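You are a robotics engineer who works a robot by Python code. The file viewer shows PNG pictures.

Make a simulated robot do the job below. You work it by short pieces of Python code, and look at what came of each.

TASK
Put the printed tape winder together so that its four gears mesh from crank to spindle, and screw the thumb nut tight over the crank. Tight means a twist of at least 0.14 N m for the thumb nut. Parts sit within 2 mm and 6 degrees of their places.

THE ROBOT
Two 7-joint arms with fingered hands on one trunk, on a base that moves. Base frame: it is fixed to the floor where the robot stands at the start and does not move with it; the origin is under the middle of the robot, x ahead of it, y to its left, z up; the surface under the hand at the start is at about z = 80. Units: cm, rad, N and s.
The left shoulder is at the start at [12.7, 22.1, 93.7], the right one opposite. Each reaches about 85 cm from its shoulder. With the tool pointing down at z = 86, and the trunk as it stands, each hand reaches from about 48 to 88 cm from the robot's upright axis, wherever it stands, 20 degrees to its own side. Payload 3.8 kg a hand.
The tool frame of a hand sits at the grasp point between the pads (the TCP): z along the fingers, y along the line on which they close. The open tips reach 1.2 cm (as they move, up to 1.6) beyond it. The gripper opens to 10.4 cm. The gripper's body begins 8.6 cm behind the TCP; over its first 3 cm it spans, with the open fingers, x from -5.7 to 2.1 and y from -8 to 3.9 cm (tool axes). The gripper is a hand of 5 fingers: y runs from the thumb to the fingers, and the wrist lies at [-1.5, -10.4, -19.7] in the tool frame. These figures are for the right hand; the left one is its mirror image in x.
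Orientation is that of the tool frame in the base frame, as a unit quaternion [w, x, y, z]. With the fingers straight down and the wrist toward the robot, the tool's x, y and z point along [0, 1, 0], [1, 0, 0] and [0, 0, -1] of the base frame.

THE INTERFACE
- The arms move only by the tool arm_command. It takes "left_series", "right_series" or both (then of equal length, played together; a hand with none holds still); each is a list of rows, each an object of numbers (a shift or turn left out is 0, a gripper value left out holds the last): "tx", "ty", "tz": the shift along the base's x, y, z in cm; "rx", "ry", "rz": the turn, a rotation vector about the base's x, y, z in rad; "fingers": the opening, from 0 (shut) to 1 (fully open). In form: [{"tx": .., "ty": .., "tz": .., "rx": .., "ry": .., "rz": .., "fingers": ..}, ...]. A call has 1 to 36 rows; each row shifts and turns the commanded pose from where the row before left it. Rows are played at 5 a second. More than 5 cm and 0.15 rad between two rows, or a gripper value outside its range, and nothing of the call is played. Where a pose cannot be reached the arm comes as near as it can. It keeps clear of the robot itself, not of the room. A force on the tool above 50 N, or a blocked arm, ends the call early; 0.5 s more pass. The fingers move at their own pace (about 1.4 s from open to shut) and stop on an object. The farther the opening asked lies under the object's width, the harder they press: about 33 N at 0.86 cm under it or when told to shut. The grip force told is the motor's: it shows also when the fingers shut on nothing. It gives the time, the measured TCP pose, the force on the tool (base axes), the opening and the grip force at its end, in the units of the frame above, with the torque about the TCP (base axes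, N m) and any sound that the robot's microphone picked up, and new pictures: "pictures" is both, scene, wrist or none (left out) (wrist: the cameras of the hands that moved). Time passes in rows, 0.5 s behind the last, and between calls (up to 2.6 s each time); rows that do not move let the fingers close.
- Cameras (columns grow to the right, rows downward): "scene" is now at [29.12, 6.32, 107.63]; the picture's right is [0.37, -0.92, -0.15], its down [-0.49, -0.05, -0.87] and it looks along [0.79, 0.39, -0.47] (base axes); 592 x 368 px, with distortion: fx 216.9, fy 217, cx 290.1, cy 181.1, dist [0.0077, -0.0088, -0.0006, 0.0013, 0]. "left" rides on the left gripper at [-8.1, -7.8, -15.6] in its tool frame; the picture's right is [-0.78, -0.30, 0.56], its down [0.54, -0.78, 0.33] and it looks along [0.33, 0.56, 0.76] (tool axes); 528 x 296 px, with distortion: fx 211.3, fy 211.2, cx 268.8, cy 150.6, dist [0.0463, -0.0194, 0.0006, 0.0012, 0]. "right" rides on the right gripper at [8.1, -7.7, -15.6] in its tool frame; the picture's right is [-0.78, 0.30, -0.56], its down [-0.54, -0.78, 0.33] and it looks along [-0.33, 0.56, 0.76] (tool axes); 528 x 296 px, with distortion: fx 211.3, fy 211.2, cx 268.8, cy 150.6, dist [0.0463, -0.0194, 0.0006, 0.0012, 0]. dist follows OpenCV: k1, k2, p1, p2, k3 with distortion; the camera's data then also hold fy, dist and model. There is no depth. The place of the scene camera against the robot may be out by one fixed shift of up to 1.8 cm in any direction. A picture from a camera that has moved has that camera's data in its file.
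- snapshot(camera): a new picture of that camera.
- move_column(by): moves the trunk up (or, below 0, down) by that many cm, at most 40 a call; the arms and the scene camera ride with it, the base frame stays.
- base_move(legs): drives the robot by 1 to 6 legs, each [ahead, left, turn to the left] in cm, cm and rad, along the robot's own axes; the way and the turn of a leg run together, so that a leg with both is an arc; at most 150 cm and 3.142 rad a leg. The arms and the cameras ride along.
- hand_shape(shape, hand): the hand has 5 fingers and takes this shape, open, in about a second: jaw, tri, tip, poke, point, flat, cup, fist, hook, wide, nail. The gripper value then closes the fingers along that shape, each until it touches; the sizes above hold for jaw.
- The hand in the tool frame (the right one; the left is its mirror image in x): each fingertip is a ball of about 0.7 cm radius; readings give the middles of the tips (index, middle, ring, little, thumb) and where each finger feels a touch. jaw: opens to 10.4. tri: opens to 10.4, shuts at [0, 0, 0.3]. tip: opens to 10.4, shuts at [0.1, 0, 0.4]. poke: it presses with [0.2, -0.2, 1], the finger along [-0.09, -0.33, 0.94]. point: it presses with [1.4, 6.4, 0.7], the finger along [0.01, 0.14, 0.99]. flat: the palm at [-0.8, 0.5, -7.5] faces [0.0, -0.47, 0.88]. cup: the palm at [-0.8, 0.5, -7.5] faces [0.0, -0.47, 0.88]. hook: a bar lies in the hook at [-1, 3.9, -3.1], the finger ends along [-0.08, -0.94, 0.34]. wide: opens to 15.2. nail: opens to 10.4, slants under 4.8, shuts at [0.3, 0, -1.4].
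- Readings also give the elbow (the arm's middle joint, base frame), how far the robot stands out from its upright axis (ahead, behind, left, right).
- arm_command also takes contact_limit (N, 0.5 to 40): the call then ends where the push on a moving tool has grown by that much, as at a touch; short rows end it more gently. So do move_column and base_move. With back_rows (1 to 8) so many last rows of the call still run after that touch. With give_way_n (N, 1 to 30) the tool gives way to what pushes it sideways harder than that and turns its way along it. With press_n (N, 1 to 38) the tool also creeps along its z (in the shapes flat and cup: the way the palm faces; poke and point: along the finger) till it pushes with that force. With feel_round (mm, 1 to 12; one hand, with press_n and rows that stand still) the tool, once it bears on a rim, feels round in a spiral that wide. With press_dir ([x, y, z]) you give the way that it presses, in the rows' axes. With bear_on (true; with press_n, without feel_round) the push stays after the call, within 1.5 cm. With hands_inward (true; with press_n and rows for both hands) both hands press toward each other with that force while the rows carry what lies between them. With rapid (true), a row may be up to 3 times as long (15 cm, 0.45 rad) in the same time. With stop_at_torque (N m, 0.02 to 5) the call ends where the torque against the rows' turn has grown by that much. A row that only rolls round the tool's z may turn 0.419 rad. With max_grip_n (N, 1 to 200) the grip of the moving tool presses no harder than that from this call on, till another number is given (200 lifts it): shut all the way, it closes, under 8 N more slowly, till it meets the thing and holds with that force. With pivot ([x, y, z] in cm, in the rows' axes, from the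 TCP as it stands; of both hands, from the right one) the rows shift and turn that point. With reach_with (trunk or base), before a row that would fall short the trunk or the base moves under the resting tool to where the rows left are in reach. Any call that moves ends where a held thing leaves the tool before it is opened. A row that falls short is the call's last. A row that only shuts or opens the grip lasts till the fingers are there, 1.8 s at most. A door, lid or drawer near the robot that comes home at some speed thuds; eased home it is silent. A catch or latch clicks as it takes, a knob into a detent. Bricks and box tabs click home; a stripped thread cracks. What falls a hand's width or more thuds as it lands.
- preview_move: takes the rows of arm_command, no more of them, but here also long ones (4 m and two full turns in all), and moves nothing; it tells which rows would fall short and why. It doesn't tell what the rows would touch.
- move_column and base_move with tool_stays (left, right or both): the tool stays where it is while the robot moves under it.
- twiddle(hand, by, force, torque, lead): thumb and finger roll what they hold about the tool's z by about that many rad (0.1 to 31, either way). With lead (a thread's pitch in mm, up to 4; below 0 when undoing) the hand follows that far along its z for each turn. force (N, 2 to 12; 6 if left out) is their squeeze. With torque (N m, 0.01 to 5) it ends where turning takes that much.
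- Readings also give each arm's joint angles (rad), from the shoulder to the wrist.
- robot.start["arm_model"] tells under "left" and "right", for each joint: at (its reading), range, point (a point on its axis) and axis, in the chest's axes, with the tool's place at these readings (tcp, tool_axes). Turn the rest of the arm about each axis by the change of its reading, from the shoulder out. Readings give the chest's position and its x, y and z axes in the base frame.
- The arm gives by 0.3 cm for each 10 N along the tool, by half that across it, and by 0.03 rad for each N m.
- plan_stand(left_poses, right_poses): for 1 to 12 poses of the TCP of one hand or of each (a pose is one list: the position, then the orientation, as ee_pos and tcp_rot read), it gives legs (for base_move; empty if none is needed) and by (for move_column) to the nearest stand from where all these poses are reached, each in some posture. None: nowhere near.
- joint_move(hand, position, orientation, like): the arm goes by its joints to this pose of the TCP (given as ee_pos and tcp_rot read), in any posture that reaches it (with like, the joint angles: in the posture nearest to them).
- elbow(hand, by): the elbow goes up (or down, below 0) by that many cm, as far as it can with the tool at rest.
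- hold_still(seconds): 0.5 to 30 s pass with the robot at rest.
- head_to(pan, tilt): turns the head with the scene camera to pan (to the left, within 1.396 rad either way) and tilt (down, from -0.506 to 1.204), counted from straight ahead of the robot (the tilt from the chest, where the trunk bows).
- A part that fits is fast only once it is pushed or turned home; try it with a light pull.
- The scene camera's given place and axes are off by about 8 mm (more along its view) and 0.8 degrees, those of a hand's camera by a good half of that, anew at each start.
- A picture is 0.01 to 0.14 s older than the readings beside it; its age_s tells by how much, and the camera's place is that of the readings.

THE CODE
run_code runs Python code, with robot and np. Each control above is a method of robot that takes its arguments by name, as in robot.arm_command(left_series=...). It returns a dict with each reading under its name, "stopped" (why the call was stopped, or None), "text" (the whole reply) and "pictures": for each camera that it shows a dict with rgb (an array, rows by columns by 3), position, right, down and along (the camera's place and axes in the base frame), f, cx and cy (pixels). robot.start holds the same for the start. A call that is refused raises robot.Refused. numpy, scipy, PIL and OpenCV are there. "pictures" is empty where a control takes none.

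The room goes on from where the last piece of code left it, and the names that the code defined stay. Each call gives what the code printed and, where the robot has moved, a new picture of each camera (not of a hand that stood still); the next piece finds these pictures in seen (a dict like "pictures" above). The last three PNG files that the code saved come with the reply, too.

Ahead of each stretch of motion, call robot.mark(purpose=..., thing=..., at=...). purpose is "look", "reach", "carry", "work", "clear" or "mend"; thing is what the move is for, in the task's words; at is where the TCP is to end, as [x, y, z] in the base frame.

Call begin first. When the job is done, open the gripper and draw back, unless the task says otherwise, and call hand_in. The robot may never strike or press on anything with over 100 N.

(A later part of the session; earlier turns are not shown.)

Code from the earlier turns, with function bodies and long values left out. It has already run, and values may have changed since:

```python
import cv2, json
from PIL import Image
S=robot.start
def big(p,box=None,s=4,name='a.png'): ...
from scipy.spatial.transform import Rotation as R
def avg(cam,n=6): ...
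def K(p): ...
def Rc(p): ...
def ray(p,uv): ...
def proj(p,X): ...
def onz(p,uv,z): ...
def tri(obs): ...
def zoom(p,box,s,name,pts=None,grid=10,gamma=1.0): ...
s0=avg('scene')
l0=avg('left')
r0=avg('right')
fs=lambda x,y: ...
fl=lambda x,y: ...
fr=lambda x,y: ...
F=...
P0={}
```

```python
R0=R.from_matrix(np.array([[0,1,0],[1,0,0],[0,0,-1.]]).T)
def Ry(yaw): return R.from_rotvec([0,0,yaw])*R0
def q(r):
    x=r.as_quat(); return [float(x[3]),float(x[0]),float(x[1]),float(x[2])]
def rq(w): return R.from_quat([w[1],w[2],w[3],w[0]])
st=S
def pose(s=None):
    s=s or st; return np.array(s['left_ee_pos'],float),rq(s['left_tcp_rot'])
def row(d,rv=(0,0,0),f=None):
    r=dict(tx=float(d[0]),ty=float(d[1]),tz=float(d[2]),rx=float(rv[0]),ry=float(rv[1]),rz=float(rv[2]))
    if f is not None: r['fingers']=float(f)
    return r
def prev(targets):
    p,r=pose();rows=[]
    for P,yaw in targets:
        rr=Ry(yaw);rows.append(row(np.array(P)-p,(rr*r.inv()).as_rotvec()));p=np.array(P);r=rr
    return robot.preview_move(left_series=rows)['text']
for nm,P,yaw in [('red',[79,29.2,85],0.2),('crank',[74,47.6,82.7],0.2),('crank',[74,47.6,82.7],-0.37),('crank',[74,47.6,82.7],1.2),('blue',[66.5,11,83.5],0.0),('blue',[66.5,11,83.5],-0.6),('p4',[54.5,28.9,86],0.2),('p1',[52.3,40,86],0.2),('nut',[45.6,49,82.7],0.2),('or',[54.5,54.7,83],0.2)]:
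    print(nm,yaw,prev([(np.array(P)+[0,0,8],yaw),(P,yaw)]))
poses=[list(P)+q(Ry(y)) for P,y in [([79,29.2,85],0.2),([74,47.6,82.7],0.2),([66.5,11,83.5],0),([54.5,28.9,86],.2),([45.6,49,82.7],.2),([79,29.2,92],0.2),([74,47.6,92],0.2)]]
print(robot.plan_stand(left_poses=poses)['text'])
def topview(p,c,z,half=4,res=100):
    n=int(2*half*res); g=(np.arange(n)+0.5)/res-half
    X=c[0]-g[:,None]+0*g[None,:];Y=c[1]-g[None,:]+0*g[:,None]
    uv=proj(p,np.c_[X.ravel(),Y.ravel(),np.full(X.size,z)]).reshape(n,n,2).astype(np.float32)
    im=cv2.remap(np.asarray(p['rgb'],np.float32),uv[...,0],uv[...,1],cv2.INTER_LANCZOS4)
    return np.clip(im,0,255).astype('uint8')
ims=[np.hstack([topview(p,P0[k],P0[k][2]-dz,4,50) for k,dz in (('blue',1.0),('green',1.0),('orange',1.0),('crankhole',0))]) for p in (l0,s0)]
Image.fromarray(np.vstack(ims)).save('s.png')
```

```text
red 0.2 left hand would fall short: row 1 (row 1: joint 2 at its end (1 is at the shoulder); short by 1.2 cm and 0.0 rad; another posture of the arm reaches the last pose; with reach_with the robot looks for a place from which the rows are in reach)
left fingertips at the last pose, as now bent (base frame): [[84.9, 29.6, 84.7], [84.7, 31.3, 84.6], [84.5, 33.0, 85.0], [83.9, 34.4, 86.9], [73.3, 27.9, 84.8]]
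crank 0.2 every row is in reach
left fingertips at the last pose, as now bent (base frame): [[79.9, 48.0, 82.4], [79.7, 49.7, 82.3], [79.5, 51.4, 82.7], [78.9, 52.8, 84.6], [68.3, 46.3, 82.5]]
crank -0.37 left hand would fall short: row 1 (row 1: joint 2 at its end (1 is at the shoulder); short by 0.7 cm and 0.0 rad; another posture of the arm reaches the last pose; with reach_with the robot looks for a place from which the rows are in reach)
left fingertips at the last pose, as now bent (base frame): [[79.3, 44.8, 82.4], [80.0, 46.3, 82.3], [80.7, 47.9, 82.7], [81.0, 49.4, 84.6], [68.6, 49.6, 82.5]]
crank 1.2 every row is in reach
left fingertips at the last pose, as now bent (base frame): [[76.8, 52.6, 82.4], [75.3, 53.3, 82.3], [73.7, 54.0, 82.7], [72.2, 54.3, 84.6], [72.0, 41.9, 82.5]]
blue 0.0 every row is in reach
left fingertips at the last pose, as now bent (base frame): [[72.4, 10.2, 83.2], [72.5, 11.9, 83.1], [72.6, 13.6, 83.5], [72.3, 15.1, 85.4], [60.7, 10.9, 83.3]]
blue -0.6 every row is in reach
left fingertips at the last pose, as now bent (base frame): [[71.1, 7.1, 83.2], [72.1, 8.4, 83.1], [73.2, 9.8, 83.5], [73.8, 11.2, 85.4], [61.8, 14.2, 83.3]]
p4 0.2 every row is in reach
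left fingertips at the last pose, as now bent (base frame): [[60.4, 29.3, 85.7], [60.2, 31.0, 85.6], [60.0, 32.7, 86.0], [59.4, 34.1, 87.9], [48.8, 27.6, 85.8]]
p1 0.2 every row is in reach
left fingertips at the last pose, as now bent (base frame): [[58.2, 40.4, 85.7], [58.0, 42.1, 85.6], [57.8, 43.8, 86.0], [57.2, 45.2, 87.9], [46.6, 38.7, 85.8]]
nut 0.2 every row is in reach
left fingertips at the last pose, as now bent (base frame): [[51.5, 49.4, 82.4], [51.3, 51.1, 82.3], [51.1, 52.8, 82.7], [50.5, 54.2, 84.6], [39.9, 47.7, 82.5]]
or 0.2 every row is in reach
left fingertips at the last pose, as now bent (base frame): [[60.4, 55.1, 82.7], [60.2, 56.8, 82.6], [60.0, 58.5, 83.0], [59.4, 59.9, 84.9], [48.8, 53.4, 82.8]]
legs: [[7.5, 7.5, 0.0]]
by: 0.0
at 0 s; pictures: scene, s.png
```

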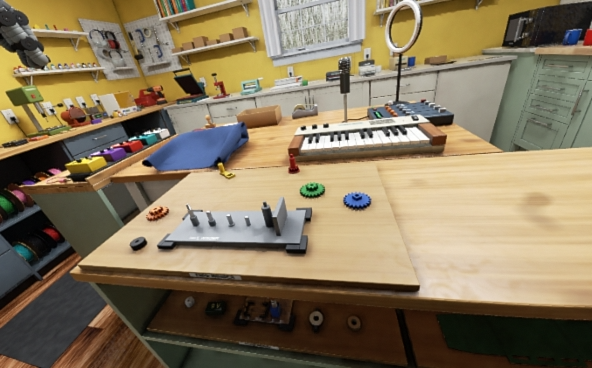

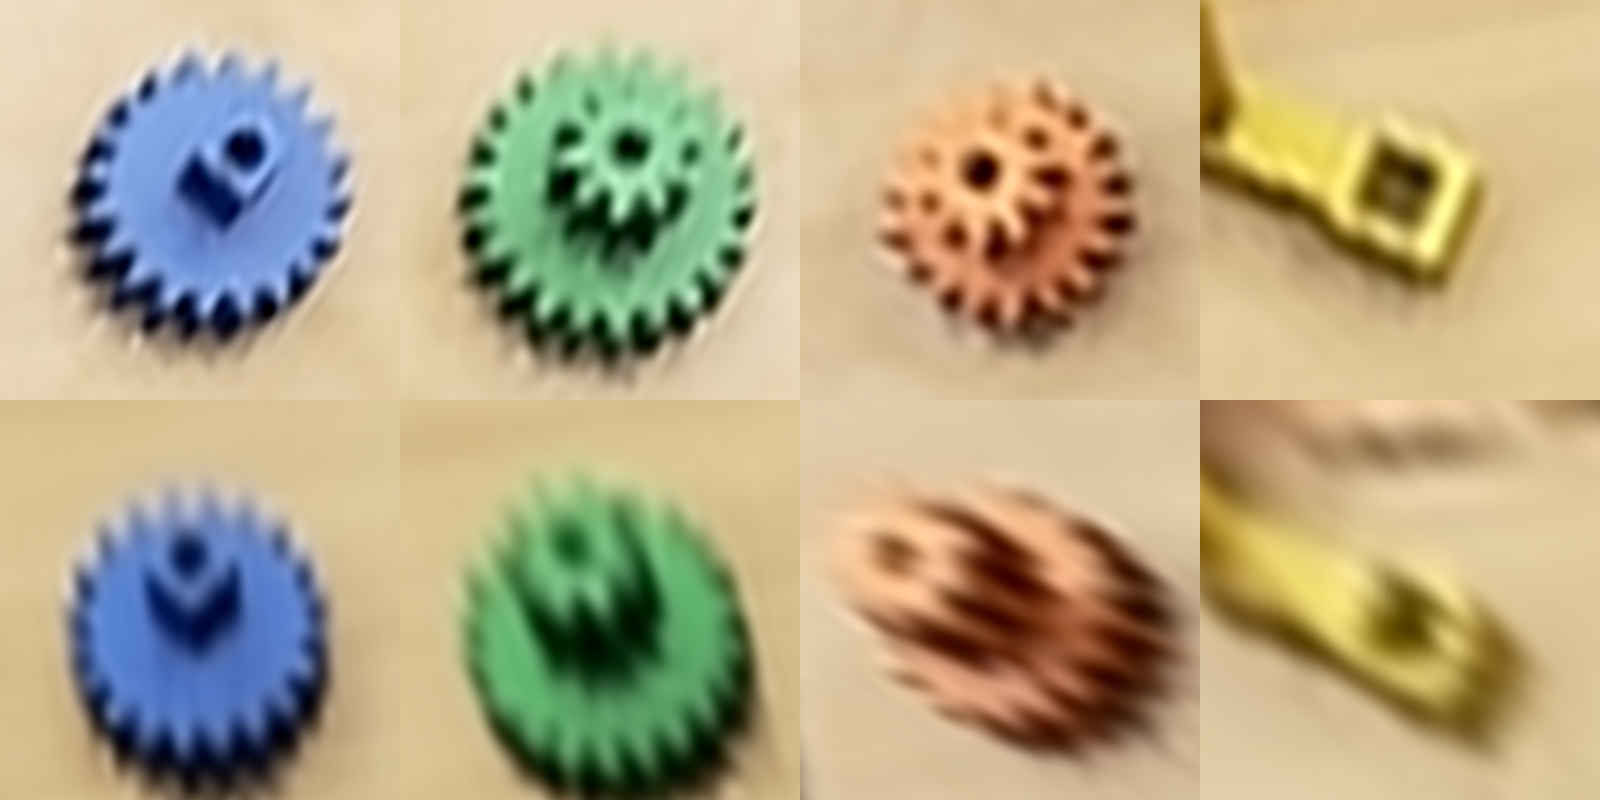

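```python
def short(t): return t.split('\n')[0][:230]
for yaw in (0.0,0.2,0.45):
  for via in ([57,38,97],[55,36,93]):
    for h in (90,):
        print(yaw,via,short(prev([(via,0.2),([70,32,93],yaw),([79,29.2,h],yaw),([79,29.2,85],yaw),([79,29.2,89],yaw),([54.5,28.9,90],0.2)])))
print(short(prev([([57,38,97],0.2),([52.3,40,90],0.2),([74,47.6,88],-0.37),([74,47.6,82.7],-0.37)])))
print(short(prev([([57,38,97],0.2),([52.3,40,90],0.2),([66.5,11,88],-0.7),([66.5,11,83],-0.7),([66.5,11,90],-0.7),([52.3,40,90],0.2)])))
print(short(prev([([57,38,97],0.2),([52.3,40,90],0.2),([66.5,11,88],0.87),([66.5,11,83],0.87),([66.5,11,90],0.87),([52.3,40,90],0.2)])))
for uv in [(77,270),(250,290),(420,305),(590,315)]: print(onz(s0,uv,80).round(1))
```

```text
0.0 [57, 38, 97] every row is in reach
0.0 [55, 36, 93] every row is in reach
0.2 [57, 38, 97] every row is in reach
0.2 [55, 36, 93] every row is in reach
0.45 [57, 38, 97] left hand would fall short: row 3, 5 (row 3: joint 2 at its end (1 is at the shoulder); short by 1.4 cm and 0.0 rad; another posture of the arm reaches the last pose; with reach_with the robot looks for a place from which the rows
0.45 [55, 36, 93] left hand would fall short: row 3, 5 (row 3: joint 2 at its end (1 is at the shoulder); short by 1.5 cm and 0.0 rad; another posture of the arm reaches the last pose; with reach_with the robot looks for a place from which the rows
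every row is in reach
every row is in reach
left hand would fall short: row 3, 4, 5, 6 (row 3: joint 2 at its end (1 is at the shoulder); short by 5.1 cm and 0.087 rad; another posture of the arm reaches the last pose; with reach_with the robot looks for a place from which 
[38.4 58.6 80. ]
[44.2 23.3 80. ]
[48.3  1.5 80. ]
[ 51.5 -14.8  80. ]
at 0 s; pictures: scene
```

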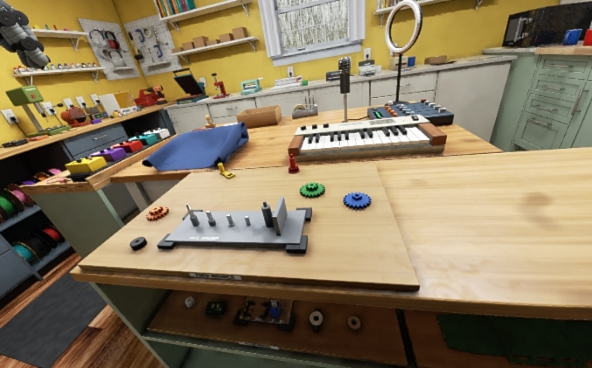

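```python
from scipy.interpolate import PchipInterpolator
log=[]
def upd(r,show=True):
    global st
    st=r; log.append(r)
    if show:
        p,rr=pose(r); e=(rr*R0.inv()).as_rotvec()
        print('t',r['clock'],'stop',r['stopped'],'pos',p,'rot',e.round(3),'F',r['left_wrist_force'],'T',r['left_ft_torque'],'w',r['left_gripper_width'],'g',r['left_grip_force'])
        ex=[l for l in r['text'].split('\n') if not l.startswith(('right_','left_ee','left_tcp','left_wrist','left_ft','left_grip','clock','chest','head','stands','robot x','trunk','left_elbow','left_shape'))]
        print('  '+'\n  '.join(ex))
    return r
def path(wps,rot=None,f=None,v=3.0,w=0.11,n=None,frac=(0,1)):
    p,r=pose(); W=np.array([p]+[np.array(x,float) for x in wps])
    d=np.r_[0,np.cumsum(np.maximum(np.linalg.norm(np.diff(W,axis=0),axis=1),1e-6))]
    sp=PchipInterpolator(d,W)
    rv=np.zeros(3) if rot is None else ((Ry(rot) if np.isscalar(rot) else rot)*r.inv()).as_rotvec()
    if n is None: n=int(max(np.ceil(d[-1]/v*1.3)+1,np.ceil(np.linalg.norm(rv)/w*1.35/(frac[1]-frac[0])),2))
    n=min(n,36)
    t=(np.arange(n)+0.5)/n; vel=np.minimum(1,np.minimum(t,1-t)/0.25+0.1); s=np.r_[0,np.cumsum(vel)]/vel.sum()
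    Pp=sp(s*d[-1]); u=np.clip((s-frac[0])/(frac[1]-frac[0]),0,1)
    return [row(Pp[i+1]-Pp[i],rv*(u[i+1]-u[i]),f) for i in range(n)]
def go(wps,rot=None,f=None,v=3.0,w=0.11,n=None,frac=(0,1),**kw):
    return upd(robot.arm_command(left_series=path(wps,rot,f,v,w,n,frac),**kw))
V={}
def look(name,n=6):
    p=avg('left',n); p['tcp'],p['rot']=pose(); p['tips']=np.array(st['left_fingertips']); V[name]=p; return p
l0['tcp'],l0['rot']=pose(S);l0['tips']=np.array(S['left_fingertips']);V['l0']=l0
robot.mark(purpose='reach',thing='red spindle gear',at=[79,29.2,85.3])
upd(robot.hand_shape(shape='tip',hand='left'))
go([[55,37,94]],0.1,f=0.38)
p=look('a1')
zoom(p,(0,0,528,296),3,'l.png',grid=50)
```

```text
t 0.9 stop None pos [ 39.62  44.5  112.99] rot [-0.003  0.    -0.003] F [0.4, 0.2, -0.1] T [0.0, 0.0, 0.0] w 10.34 g 0.0
  left_fingertips: [[-0.02, 5.83, 0.39], [0.96, -0.37, -4.3], [2.48, -0.74, -5.13], [3.67, -0.88, -5.59], [0.02, -5.9, 0.25]]
  left_joint angles: [0.735, 1.96, 0.642, 1.553, 1.941, -1.847, 0.211]
t 4.7 stop None pos [55.21 36.92 94.01] rot [0.001 0.001 0.099] F [0.1, 0.7, -0.6] T [0.01, 0.01, -0.02] w 4.08 g 0.0
  left_fingertips: [[-0.03, 2.66, 0.43], [0.88, -0.38, -4.6], [2.53, -0.64, -5.42], [3.57, -0.87, -6.18], [0.07, -2.87, 0.27]]
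  left_joint angles: [0.349, 1.965, 0.468, 1.904, 1.703, -1.248, 0.611]
  left joints allow a turn about the tool's z of: [2.094, -1.92]
at 5 s; pictures: scene, left, l.png
```

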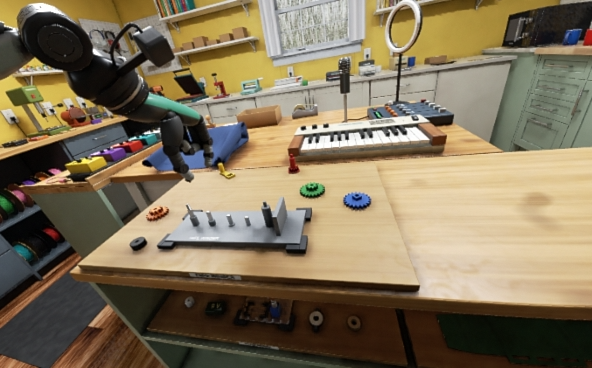

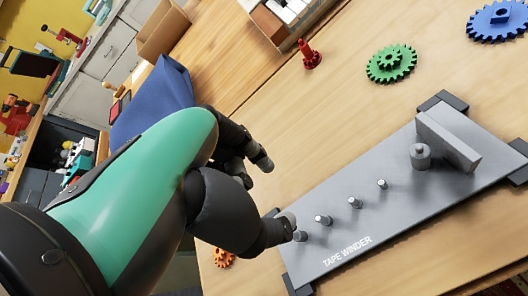

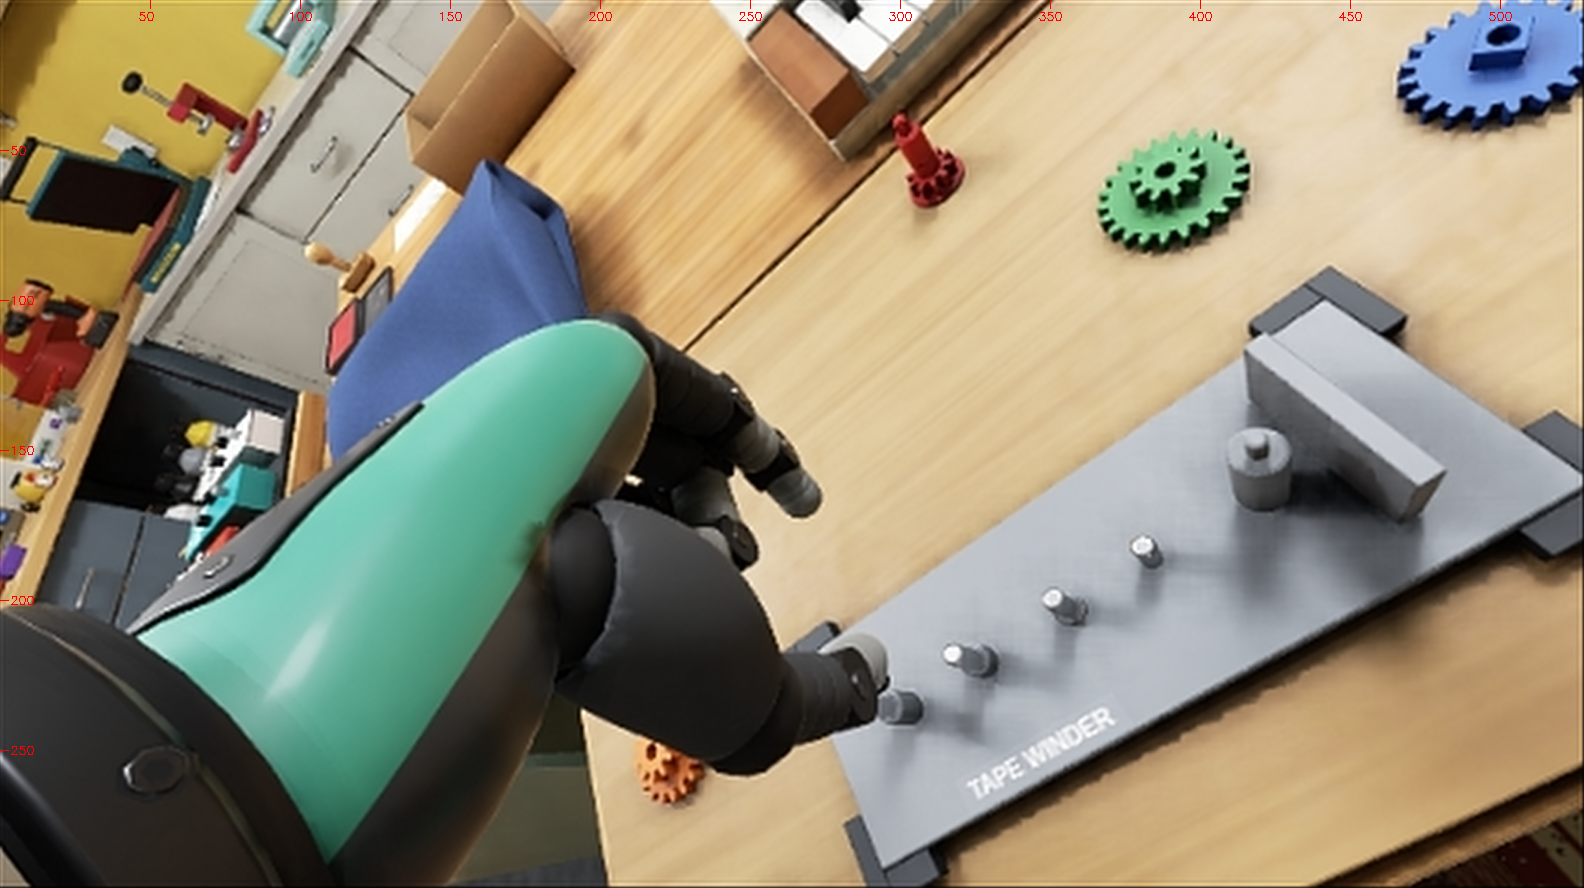

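```python
print(tri([(s0,fs(1012,55)),(l0,fl(283,258))]))
print(tri([(s0,fs(1008,22)),(l0,fl(272,222))]))
go([[70,32,92.5],[78.6,29.2,90]],0.1,f=0.38)
p=look('a2')
zoom(p,(230,130,380,260),8,'l.png')
```

```text
(array([87.88854445, 34.19892027, 83.09482721]), [array([ 0.5, -0.7]), array([0.1, 1. ])])
(array([87.62405101, 33.85287191, 85.22343602]), [array([ 0.8, -1.2]), array([0.1, 1.7])])
t 8.5 stop None pos [78.6  28.98 90.15] rot [-0.004 -0.001  0.106] F [0.6, 0.2, -0.7] T [-0.01, -0.03, 0.01] w 4.08 g 0.0
  left_fingertips: [[-0.03, 2.66, 0.43], [0.88, -0.38, -4.6], [2.53, -0.64, -5.42], [3.57, -0.87, -6.18], [0.07, -2.87, 0.27]]
  left_joint angles: [-0.712, 2.601, 1.218, 0.881, 1.656, -1.131, 0.445]
  left joints allow a turn about the tool's z of: [0.349, -0.175]
at 8 s; pictures: scene, left, l.png
```

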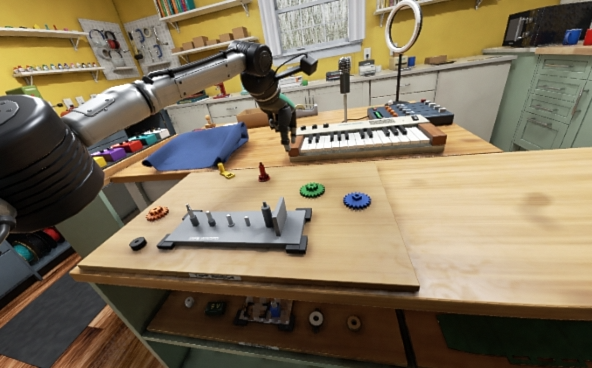

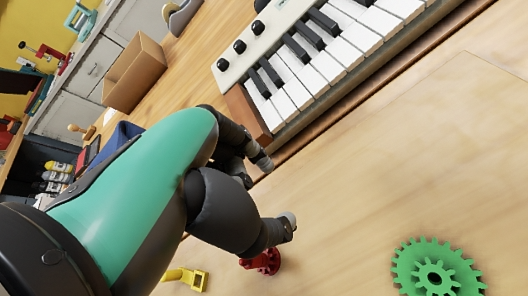

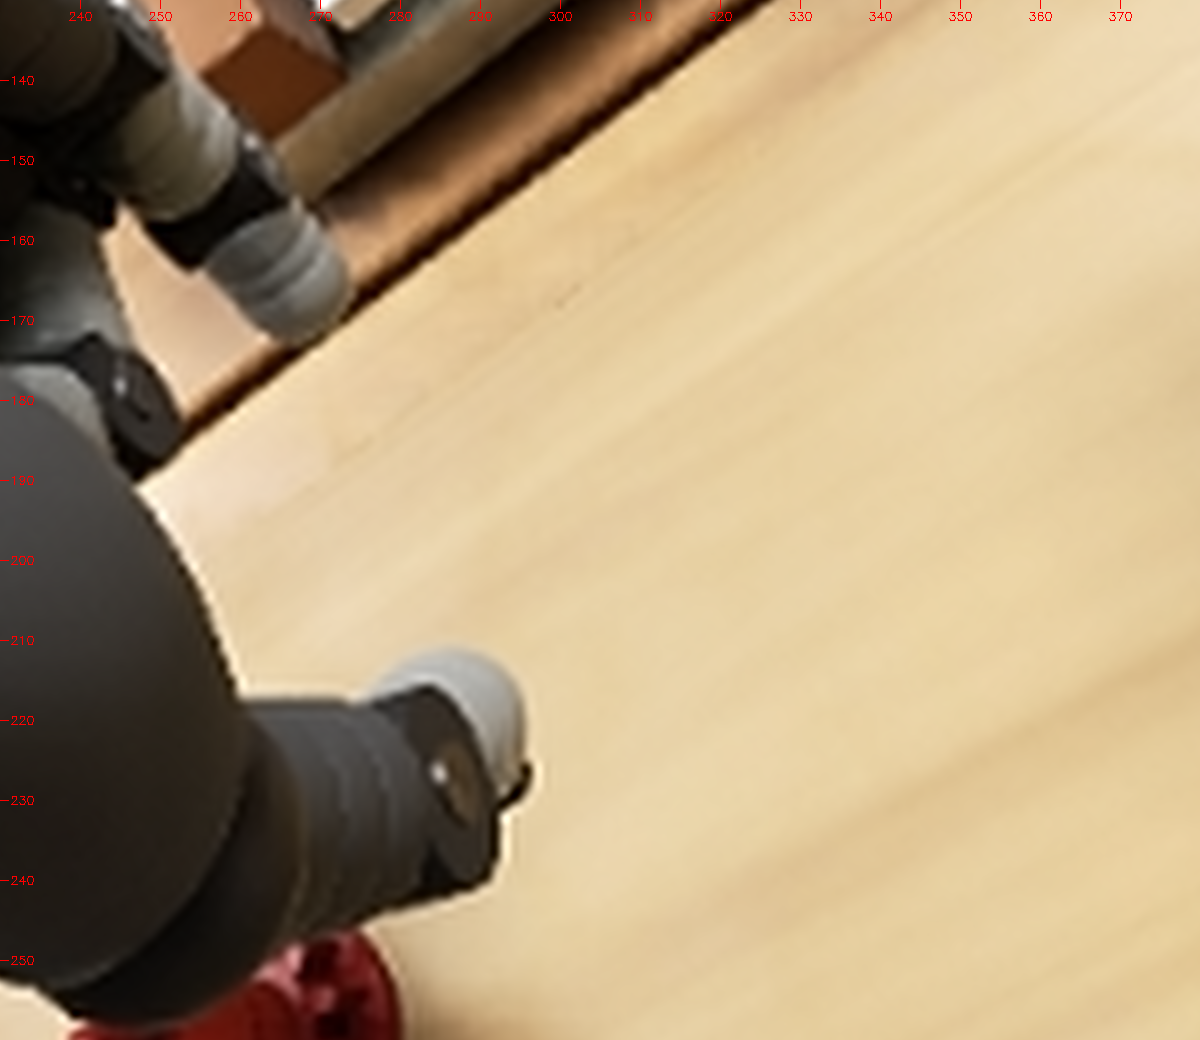

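```python
print(st['text'])
s1=avg('scene'); print(s1['position'],s0['position'])
zoom(s1,(120,135,380,265),6,'s.png')
zoom(V['a2'],(150,220,310,296),9,'l.png')
d=np.abs(s1['rgb']-s0['rgb'])*4
zoom(dict(rgb=d),(120,135,380,265),4,'r.png')
```

```text
clock: 8.5
left_ee_pos: [78.6, 28.98, 90.15]
left_tcp_rot: [0.002, 0.669, 0.744, -0.001]
left_wrist_force: [0.6, 0.2, -0.7]
left_ft_torque: [-0.01, -0.03, 0.01]
left_gripper_width: 4.08
left_grip_force: 0.0
left_shape: tip
left_fingertips: [[-0.03, 2.66, 0.43], [0.88, -0.38, -4.6], [2.53, -0.64, -5.42], [3.57, -0.87, -6.18], [0.07, -2.87, 0.27]]
left_joint angles: [-0.712, 2.601, 1.218, 0.881, 1.656, -1.131, 0.445]
left_elbow: [37.02, 34.86, 103.88]
right_ee_pos: [46.43, -0.89, 110.28]
right_tcp_rot: [0.003, 0.708, 0.706, 0.0]
right_wrist_force: [-1.0, -0.8, 0.8]
right_ft_torque: [-0.01, -0.01, 0.01]
right_gripper_width: 10.34
right_grip_force: 0.0
right_shape: jaw
right_fingertips: [[0.58, 5.83, 0.29], [-1.07, 5.9, 0.4], [-2.8, 5.98, -0.06], [-4.33, 5.65, -1.89], [-0.06, -5.94, 0.21]]
right_joint angles: [2.609, 0.401, -1.122, 1.632, -1.571, 2.002, -1.911]
right_elbow: [34.65, -31.31, 111.05]
left joints allow a turn about the tool's z of: [0.349, -0.175]
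trunk travel left (down, up): [-5.0, 40.6]
robot x, y, heading: [-0.09, 0.04, -0.0]
stands out: [83.7, 31.7, 43.2, 36.9]
chest position: [8.41, 1.31, 95.53]
chest axes: [[0.9129, -0.0056, -0.4081], [0.0, 0.9999, -0.0137], [0.4082, 0.0125, 0.9128]]
head pan, tilt: [0.414, 0.099]
[ 29.17   6.31 107.65] [ 29.12   6.32 107.63]
at 8 s; pictures: s.png, l.png, r.png
```

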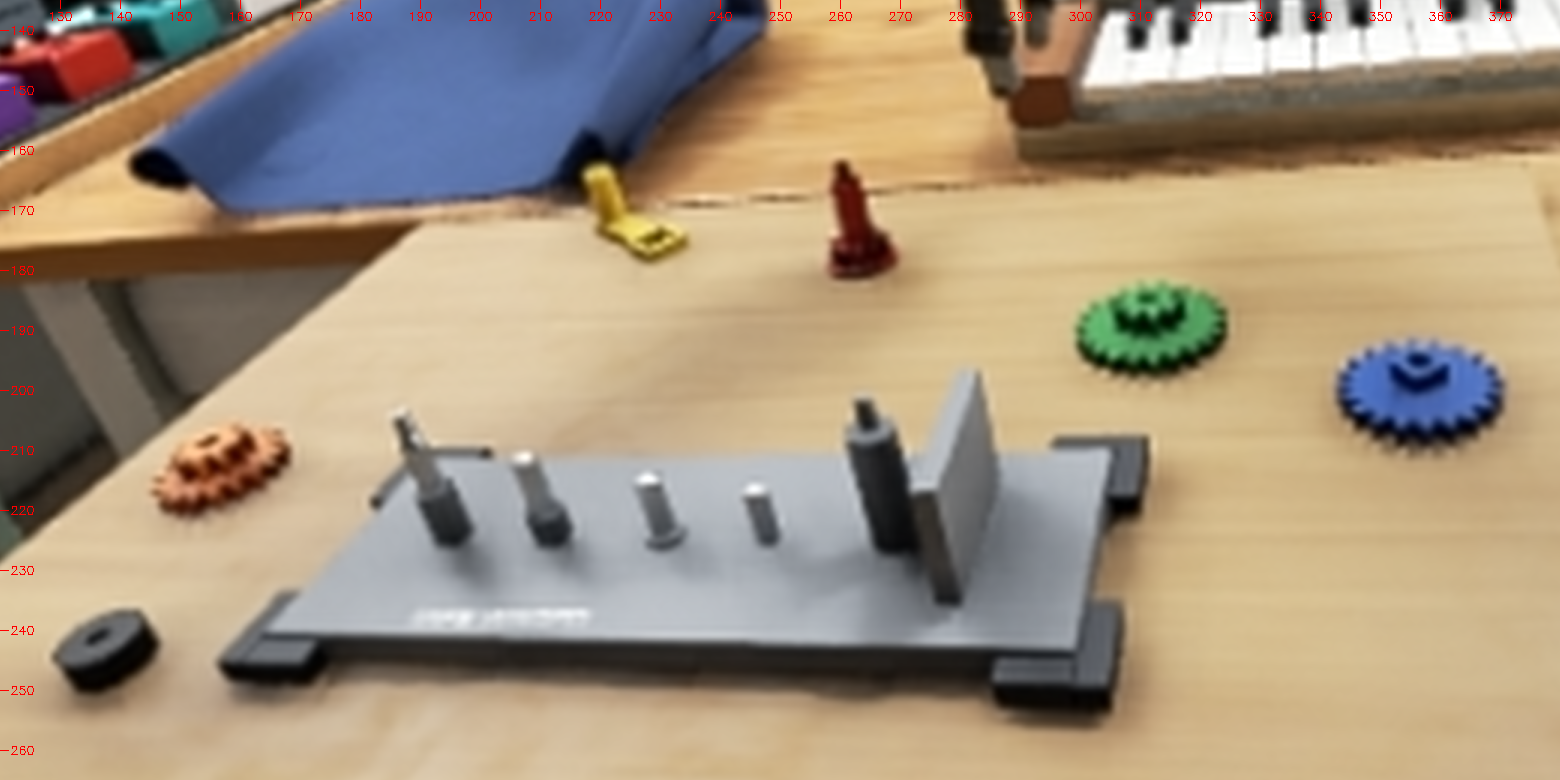

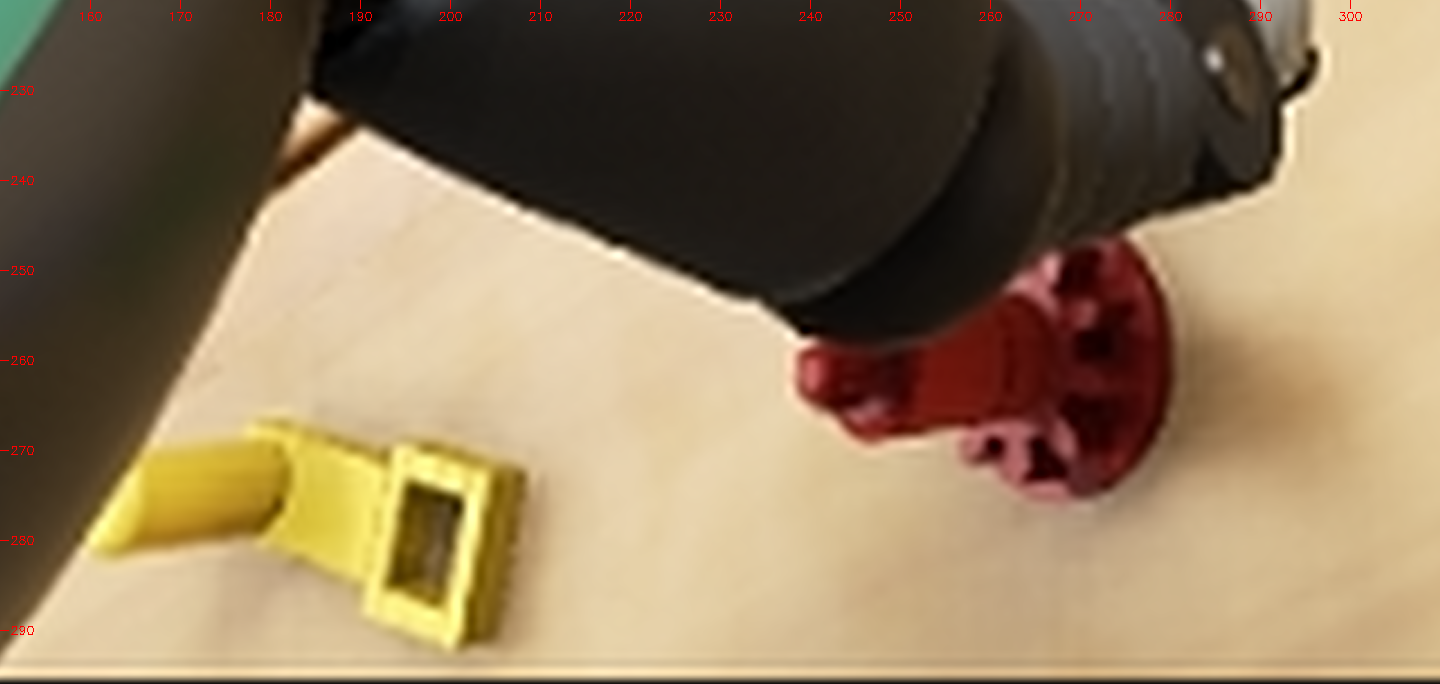

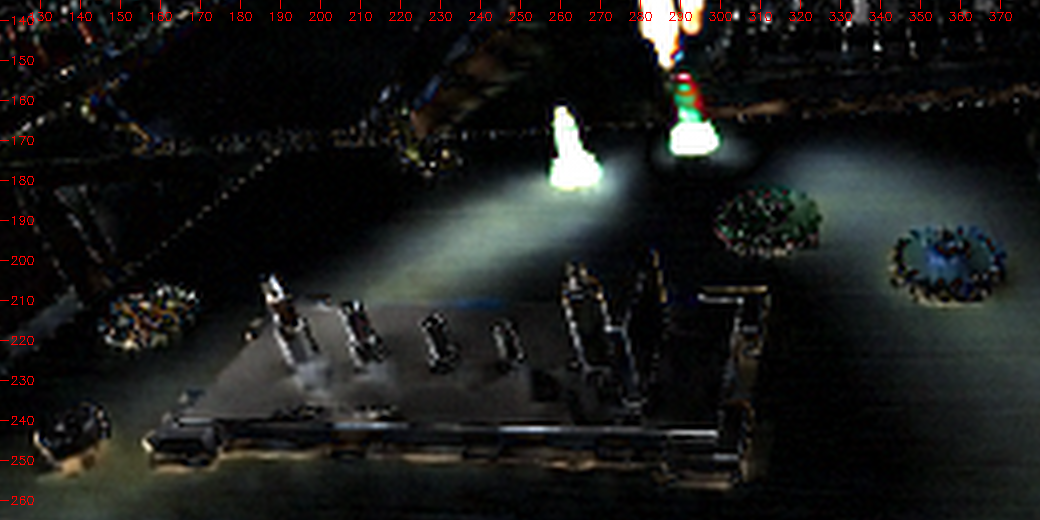

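```python
zoom(V['a1'],(270,130,440,296),8,'s.png')
zoom(V['a1'],(355,0,528,190),7,'l.png')
zoom(V['a2'],(380,220,500,296),10,'r.png')
```

```text
at 8 s; pictures: s.png, l.png, r.png
```

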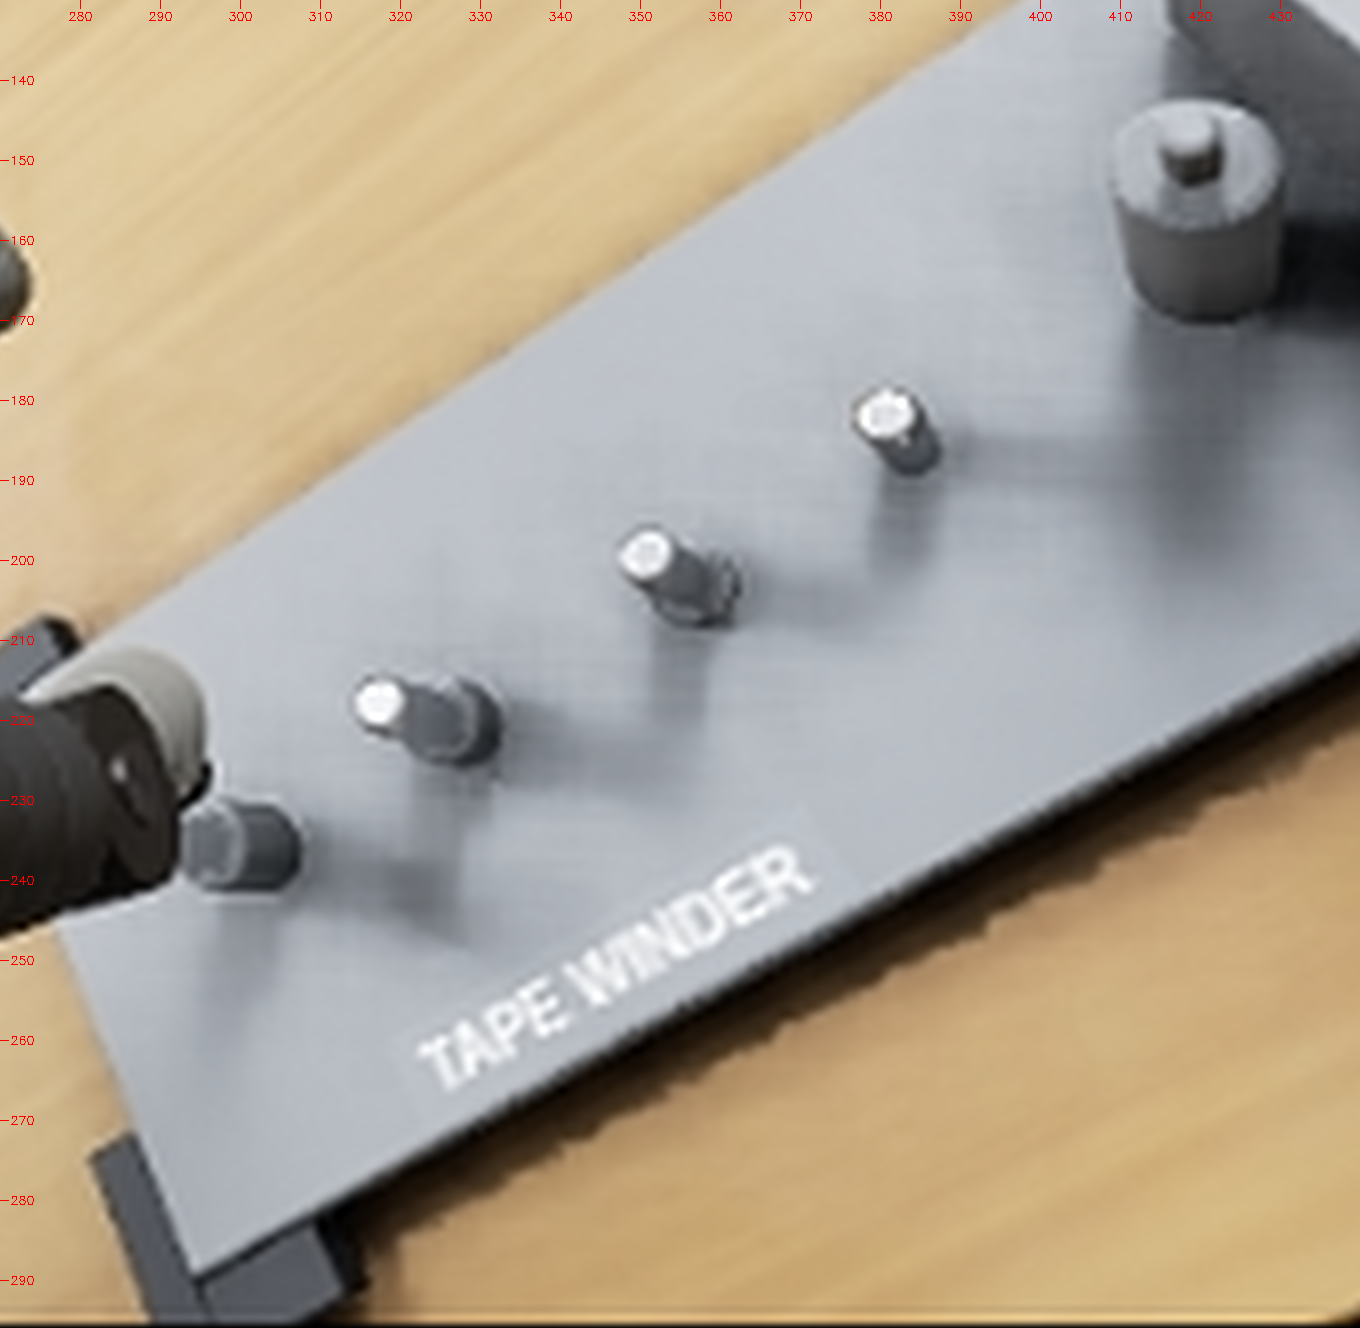

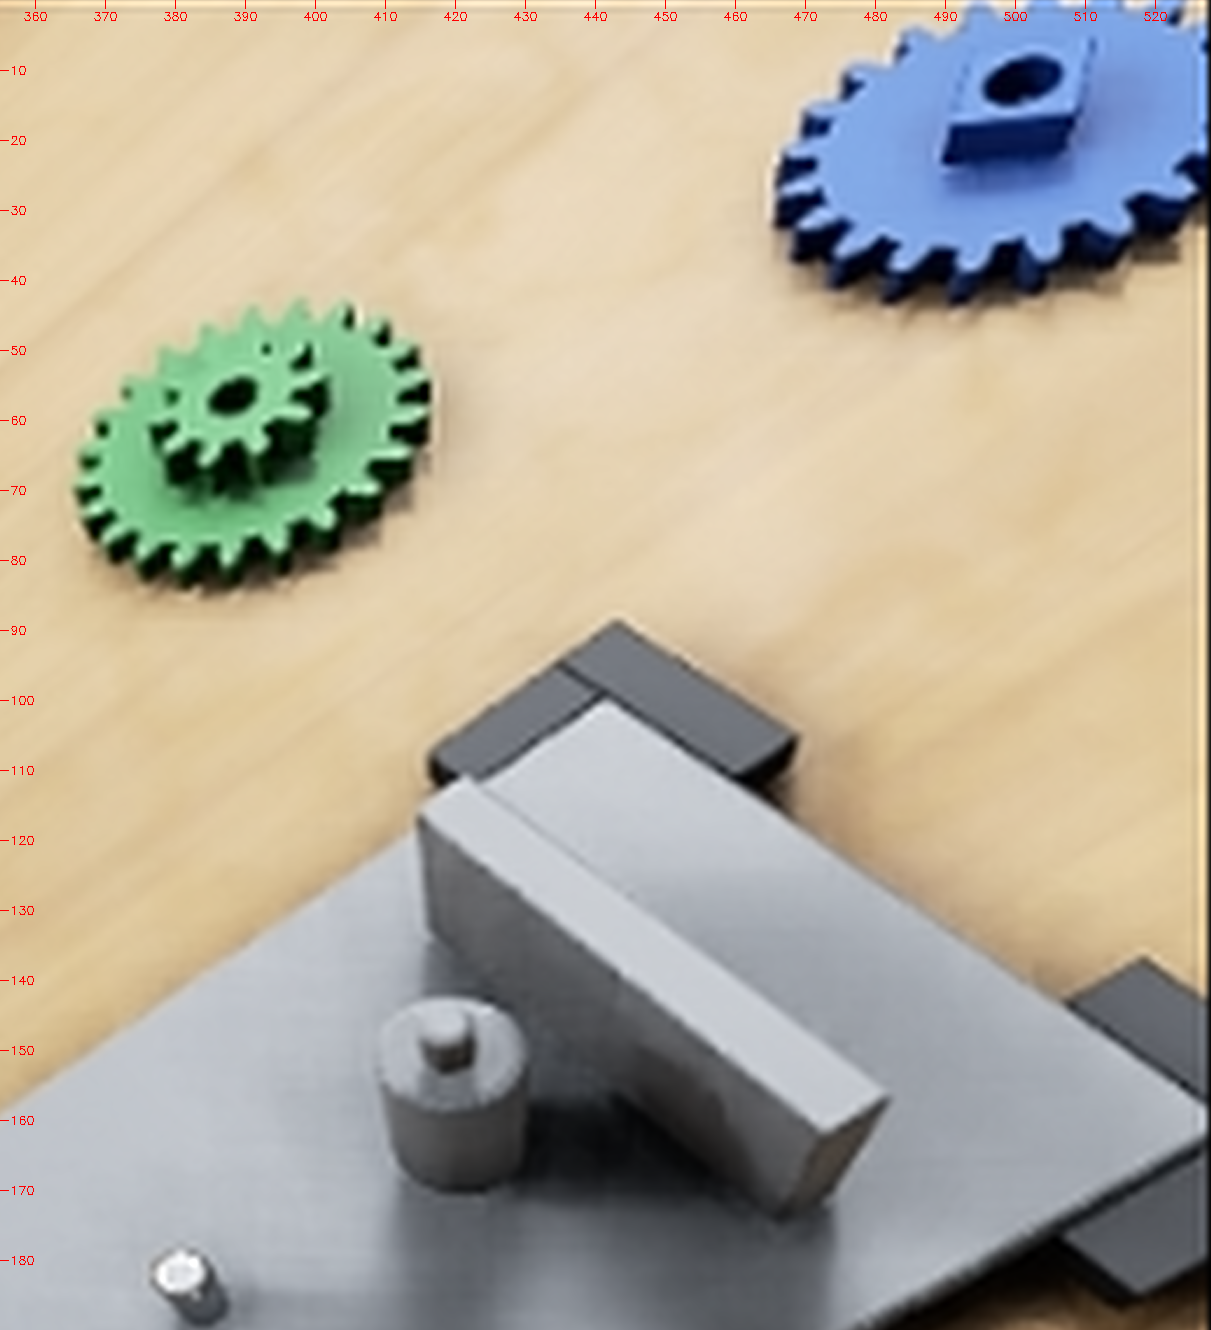

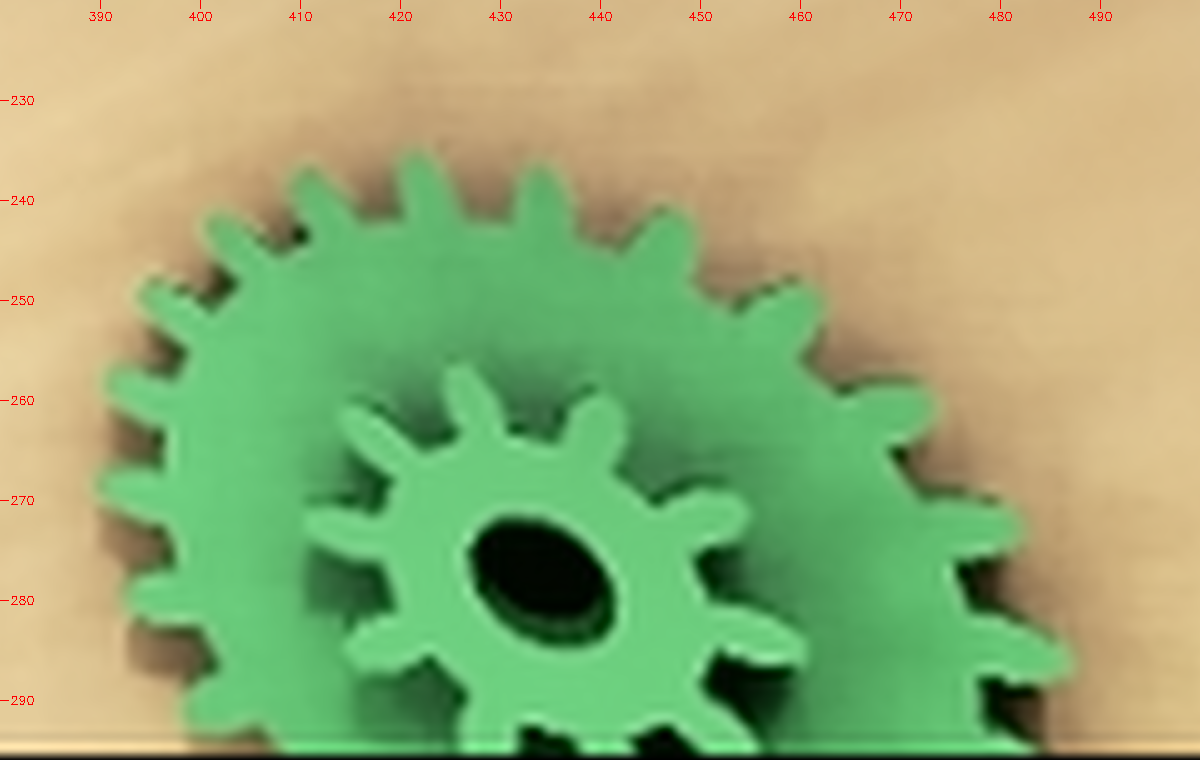

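```python
from scipy.optimize import least_squares
V['s0']=s0;V['s1']=s1;V['r0']=r0
OBS=[]
for k,v in F.items():
    for vn,uv in zip(('s0','l0','r0'),v):
        if uv is not None: OBS.append((k,vn,uv,0.7 if k in('p1b','p4b','red','knob') else 0.4))
def add(vn,x0,y0,s,sig=0.3,**pts):
    for k,(x,y) in pts.items(): OBS.append((k,vn,(x0+x/s,y0+y/s),sig))
add('a1',270,130,8,p2=(379,703),p3=(646,553),p4=(885,413),cFL=(197,1273),roller=(1190,137))
add('a1',355,0,7,green=(232,396),blue=(1023,80),cBR=(605,699),wallF=(820,1131),wallF2=(889,1098),wallB=(418,815),kBR=(616,620))
add('l0',255,10,6,0.4,wallF=(1017,501),wallF2=(1041,482),wallB=(856,412),kBR=(933,343))
add('s0',120,145,6,0.5,wallF=(912,428),wallF2=(936,429),kBR=(1149,374))
add('a1',0,0,3,0.7,red=(899,116))
add('a2',380,220,10,green=(541,581))
add('a2',150,220,9,0.6,crankhole=(427,543),red2=(812,368))
add('s1',120,135,6,0.5,red2=(841,163),green=(1148,299),crankhole=(655,237))
TIP=[('a2',0,(266.3,165.2)),('a2',4,(286.5,220.3))]
def camkind(vn): return 'S' if vn.startswith('s') else 'R' if vn.startswith('r') else 'L'
def corr(p,c,e=None):
    M=Rc(p); out=dict(p); out['position']=p['position']+M.T@c[:3]
    M2=R.from_rotvec(c[3:6]).as_matrix()@M
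    if e is not None:
        dr=R.from_rotvec(e[3:]); t=p.get('tcp',p['position'])
        out['position']=t+dr.apply(out['position']-t)+e[:3]; M2=M2@dr.as_matrix().T
    out['right'],out['down'],out['along']=M2; return out
CAL={'L':np.zeros(6),'S':np.zeros(6),'R':np.zeros(6)};EV={};PT=dict(P0)
def cam(vn): return corr(V[vn],CAL[camkind(vn)],EV.get(vn))
def BA(verbose=True,extra=None):
    names=sorted({o[0] for o in OBS}); views=sorted({o[1] for o in OBS})
    for k in names:
        if k not in PT: PT[k]=tri([(cam(o[1]),o[2]) for o in OBS if o[0]==k])[0]
    by={v:[o for o in OBS if o[1]==v] for v in views}
    def unpack(x):
        C={k:x[6*i:6*i+6] for i,k in enumerate('LSR')}
        E={v:x[18+6*i:24+6*i] for i,v in enumerate(views)}
        o=18+6*len(views); return C,E,{k:x[o+3*i:o+3*i+3] for i,k in enumerate(names)}
    def res(x):
        C,E,P=unpack(x);r=[]
        for v in views:
            c=corr(V[v],C[camkind(v)],E[v])
            r.append(((proj(c,[P[o[0]] for o in by[v]])-np.array([o[2] for o in by[v]]))/np.array([o[3] for o in by[v]])[:,None]).ravel())
            r.append(E[v]/np.array([.04]*3+[.0015]*3))
        for v,i,uv in TIP:
            c=corr(V[v],C['L']); r.append((proj(c,V[v]['tcp']+V[v]['rot'].apply(V[v]['tips'][i]))[0]-uv)/1.0)
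        r+= [C['L']/np.array([.3]*3+[.006]*3),C['R']/np.array([.3]*3+[.006]*3),C['S']/np.array([.8]*3+[.012]*3)]
        r.append(np.array([P['cFL'][2]-P['cFR'][2],P['cFL'][2]-P['cBR'][2],P['wallF'][2]-P['wallB'][2],P['wallF'][2]-P['wallF2'][2]])/0.02)
        if extra: r.append(extra(P))
        return np.concatenate(r)
    x0=np.concatenate([CAL[k] for k in 'LSR']+[EV.get(v,np.zeros(6)) for v in views]+[PT[k] for k in names])
    so=least_squares(res,x0,loss='soft_l1',f_scale=2,x_scale='jac')
    C,E,P=unpack(so.x);CAL.update(C);EV.update(E);PT.update(P)
    sd=np.sqrt(np.diag(np.linalg.inv(so.jac.T@so.jac)));Cs,Es,Ps=unpack(sd)
    if verbose:
        print('cost',so.cost,len(so.fun)-len(so.x))
        for k in 'LSR':print(k,C[k].round(4),Cs[k].round(3))
        for v in views:print(v,E[v].round(4))
        for k in names:print(k,P[k].round(2),Ps[k].round(2),'maxerr',max(np.abs(proj(cam(o[1]),P[k])[0]-o[2]).max() for o in OBS if o[0]==k).round(1))
        for v,i,uv in TIP:print('tip',i,(proj(corr(V[v],C['L']),V[v]['tcp']+V[v]['rot'].apply(V[v]['tips'][i]))[0]-uv).round(1),(proj(V[v],V[v]['tcp']+V[v]['rot'].apply(V[v]['tips'][i]))[0]-uv).round(1))
np.set_printoptions(suppress=True,linewidth=160)
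BA()
for a,b in(('p1','p2'),('p2','p3'),('p3','p4')):print(np.linalg.norm((PT[a]-PT[b])[:2]))
```

```text
cost 11.746869597145356 78
L [-0.272   0.2311  0.2529 -0.0015  0.0052 -0.0018] [0.094 0.087 0.212 0.003 0.003 0.003]
S [-0.2408 -0.2744 -0.193  -0.0041 -0.0041  0.0002] [0.207 0.256 0.211 0.005 0.004 0.004]
R [ 0.1471  0.024  -0.2173 -0.0034 -0.001   0.0038] [0.229 0.213 0.216 0.004 0.004 0.004]
a1 [-0.0095 -0.0069 -0.0195  0.0004  0.0004  0.    ]
a2 [-0.0014  0.0027  0.0061  0.0002  0.     -0.0002]
l0 [ 0.0129  0.0048  0.0079 -0.0005 -0.0007  0.0002]
r0 [-0.0016 -0.001   0.004  -0.0001 -0.0001  0.0003]
s0 [-0.0021  0.0008  0.0004  0.      0.      0.0001]
s1 [ 0.0018 -0.0004  0.0005 -0.     -0.0001 -0.0002]
blue [67.03 11.1  83.46] [0.14 0.13 0.23] maxerr 0.1
cBR [61.2  20.   82.82] [0.12 0.13 0.21] maxerr 0.5
cFL [47.39 43.62 82.82] [0.11 0.15 0.21] maxerr 0.2
cFR [52.58 18.31 82.82] [0.12 0.13 0.21] maxerr 0.4
crankhole [74.48 48.12 82.61] [0.13 0.17 0.23] maxerr 0.2
green [69.8  21.3  83.55] [0.1  0.12 0.21] maxerr 0.2
kBR [62.41 19.16 82.7 ] [0.14 0.13 0.24] maxerr 0.2
knob [75.99 51.92 85.48] [0.43 0.31 0.39] maxerr 0.2
nut [45.91 49.53 82.86] [0.14 0.18 0.25] maxerr 0.1
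orange [54.85 55.22 83.43] [0.18 0.2  0.27] maxerr 0.1
p1 [52.61 40.49 87.8 ] [0.13 0.15 0.22] maxerr 0.0
p1b [52.48 40.39 83.18] [0.19 0.2  0.3 ] maxerr 0.2
p2 [53.34 36.76 86.11] [0.11 0.13 0.22] maxerr 0.3
p3 [54.13 32.76 85.27] [0.1  0.13 0.22] maxerr 0.3
p4 [54.82 29.3  84.86] [0.1  0.12 0.22] maxerr 0.2
p4b [54.78 29.29 83.  ] [0.15 0.16 0.26] maxerr 0.7
red [79.54 29.6  87.1 ] [0.39 0.15 0.33] maxerr 0.1
red2 [74.43 36.52 86.83] [0.12 0.2  0.26] maxerr 0.0
roller [55.58 25.12 88.  ] [0.11 0.12 0.21] maxerr 0.5
wallB [58.8  23.76 87.12] [0.11 0.12 0.22] maxerr 0.2
wallF [53.11 22.61 87.12] [0.1  0.13 0.21] maxerr 0.3
wallF2 [53.19 21.91 87.12] [0.11 0.13 0.21] maxerr 0.2
tip 0 [ 1.  -0.4] [-2.8  1.5]
tip 4 [-1.2  0.5] [-6.  2.]
3.7952310681254104
4.081127491763452
3.5313837452032635
at 8 s; pictures: none, as the robot has not moved
```

```python
def circ(c,r,n=60,Rm=None):
    t=np.linspace(0,2*np.pi,n,endpoint=False);X=np.c_[r*np.cos(t),r*np.sin(t),0*t]
    return (X if Rm is None else Rm.apply(X))+np.array(c)
def redmodel(c,zb):
    return np.vstack([circ([c[0],c[1],zb+z],r,n) for z,r,n in ((0,1.6,70),(0.2,1.6,70),(1.1,1.5,20),(1.1,0.7,30),(4.2,0.7,30),(5,0.35,20))])
c2=cam('a2');X=redmodel(PT['red2'],81.85)
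zoom(c2,(230,235,295,285),16,'l.png',proj(c2,X),gamma=0.7)
c1=cam('a1');X=redmodel(PT['red'],81.85)
zoom(c1,(285,30,335,78),16,'r.png',proj(c1,X),gamma=0.7)
c1=cam('s1');X=redmodel(PT['red2'],81.85)
zoom(c1,(245,155,280,187),22,'s.png',proj(c1,X),gamma=0.7)
```

```text
at 8 s; pictures: l.png, r.png, s.png
```

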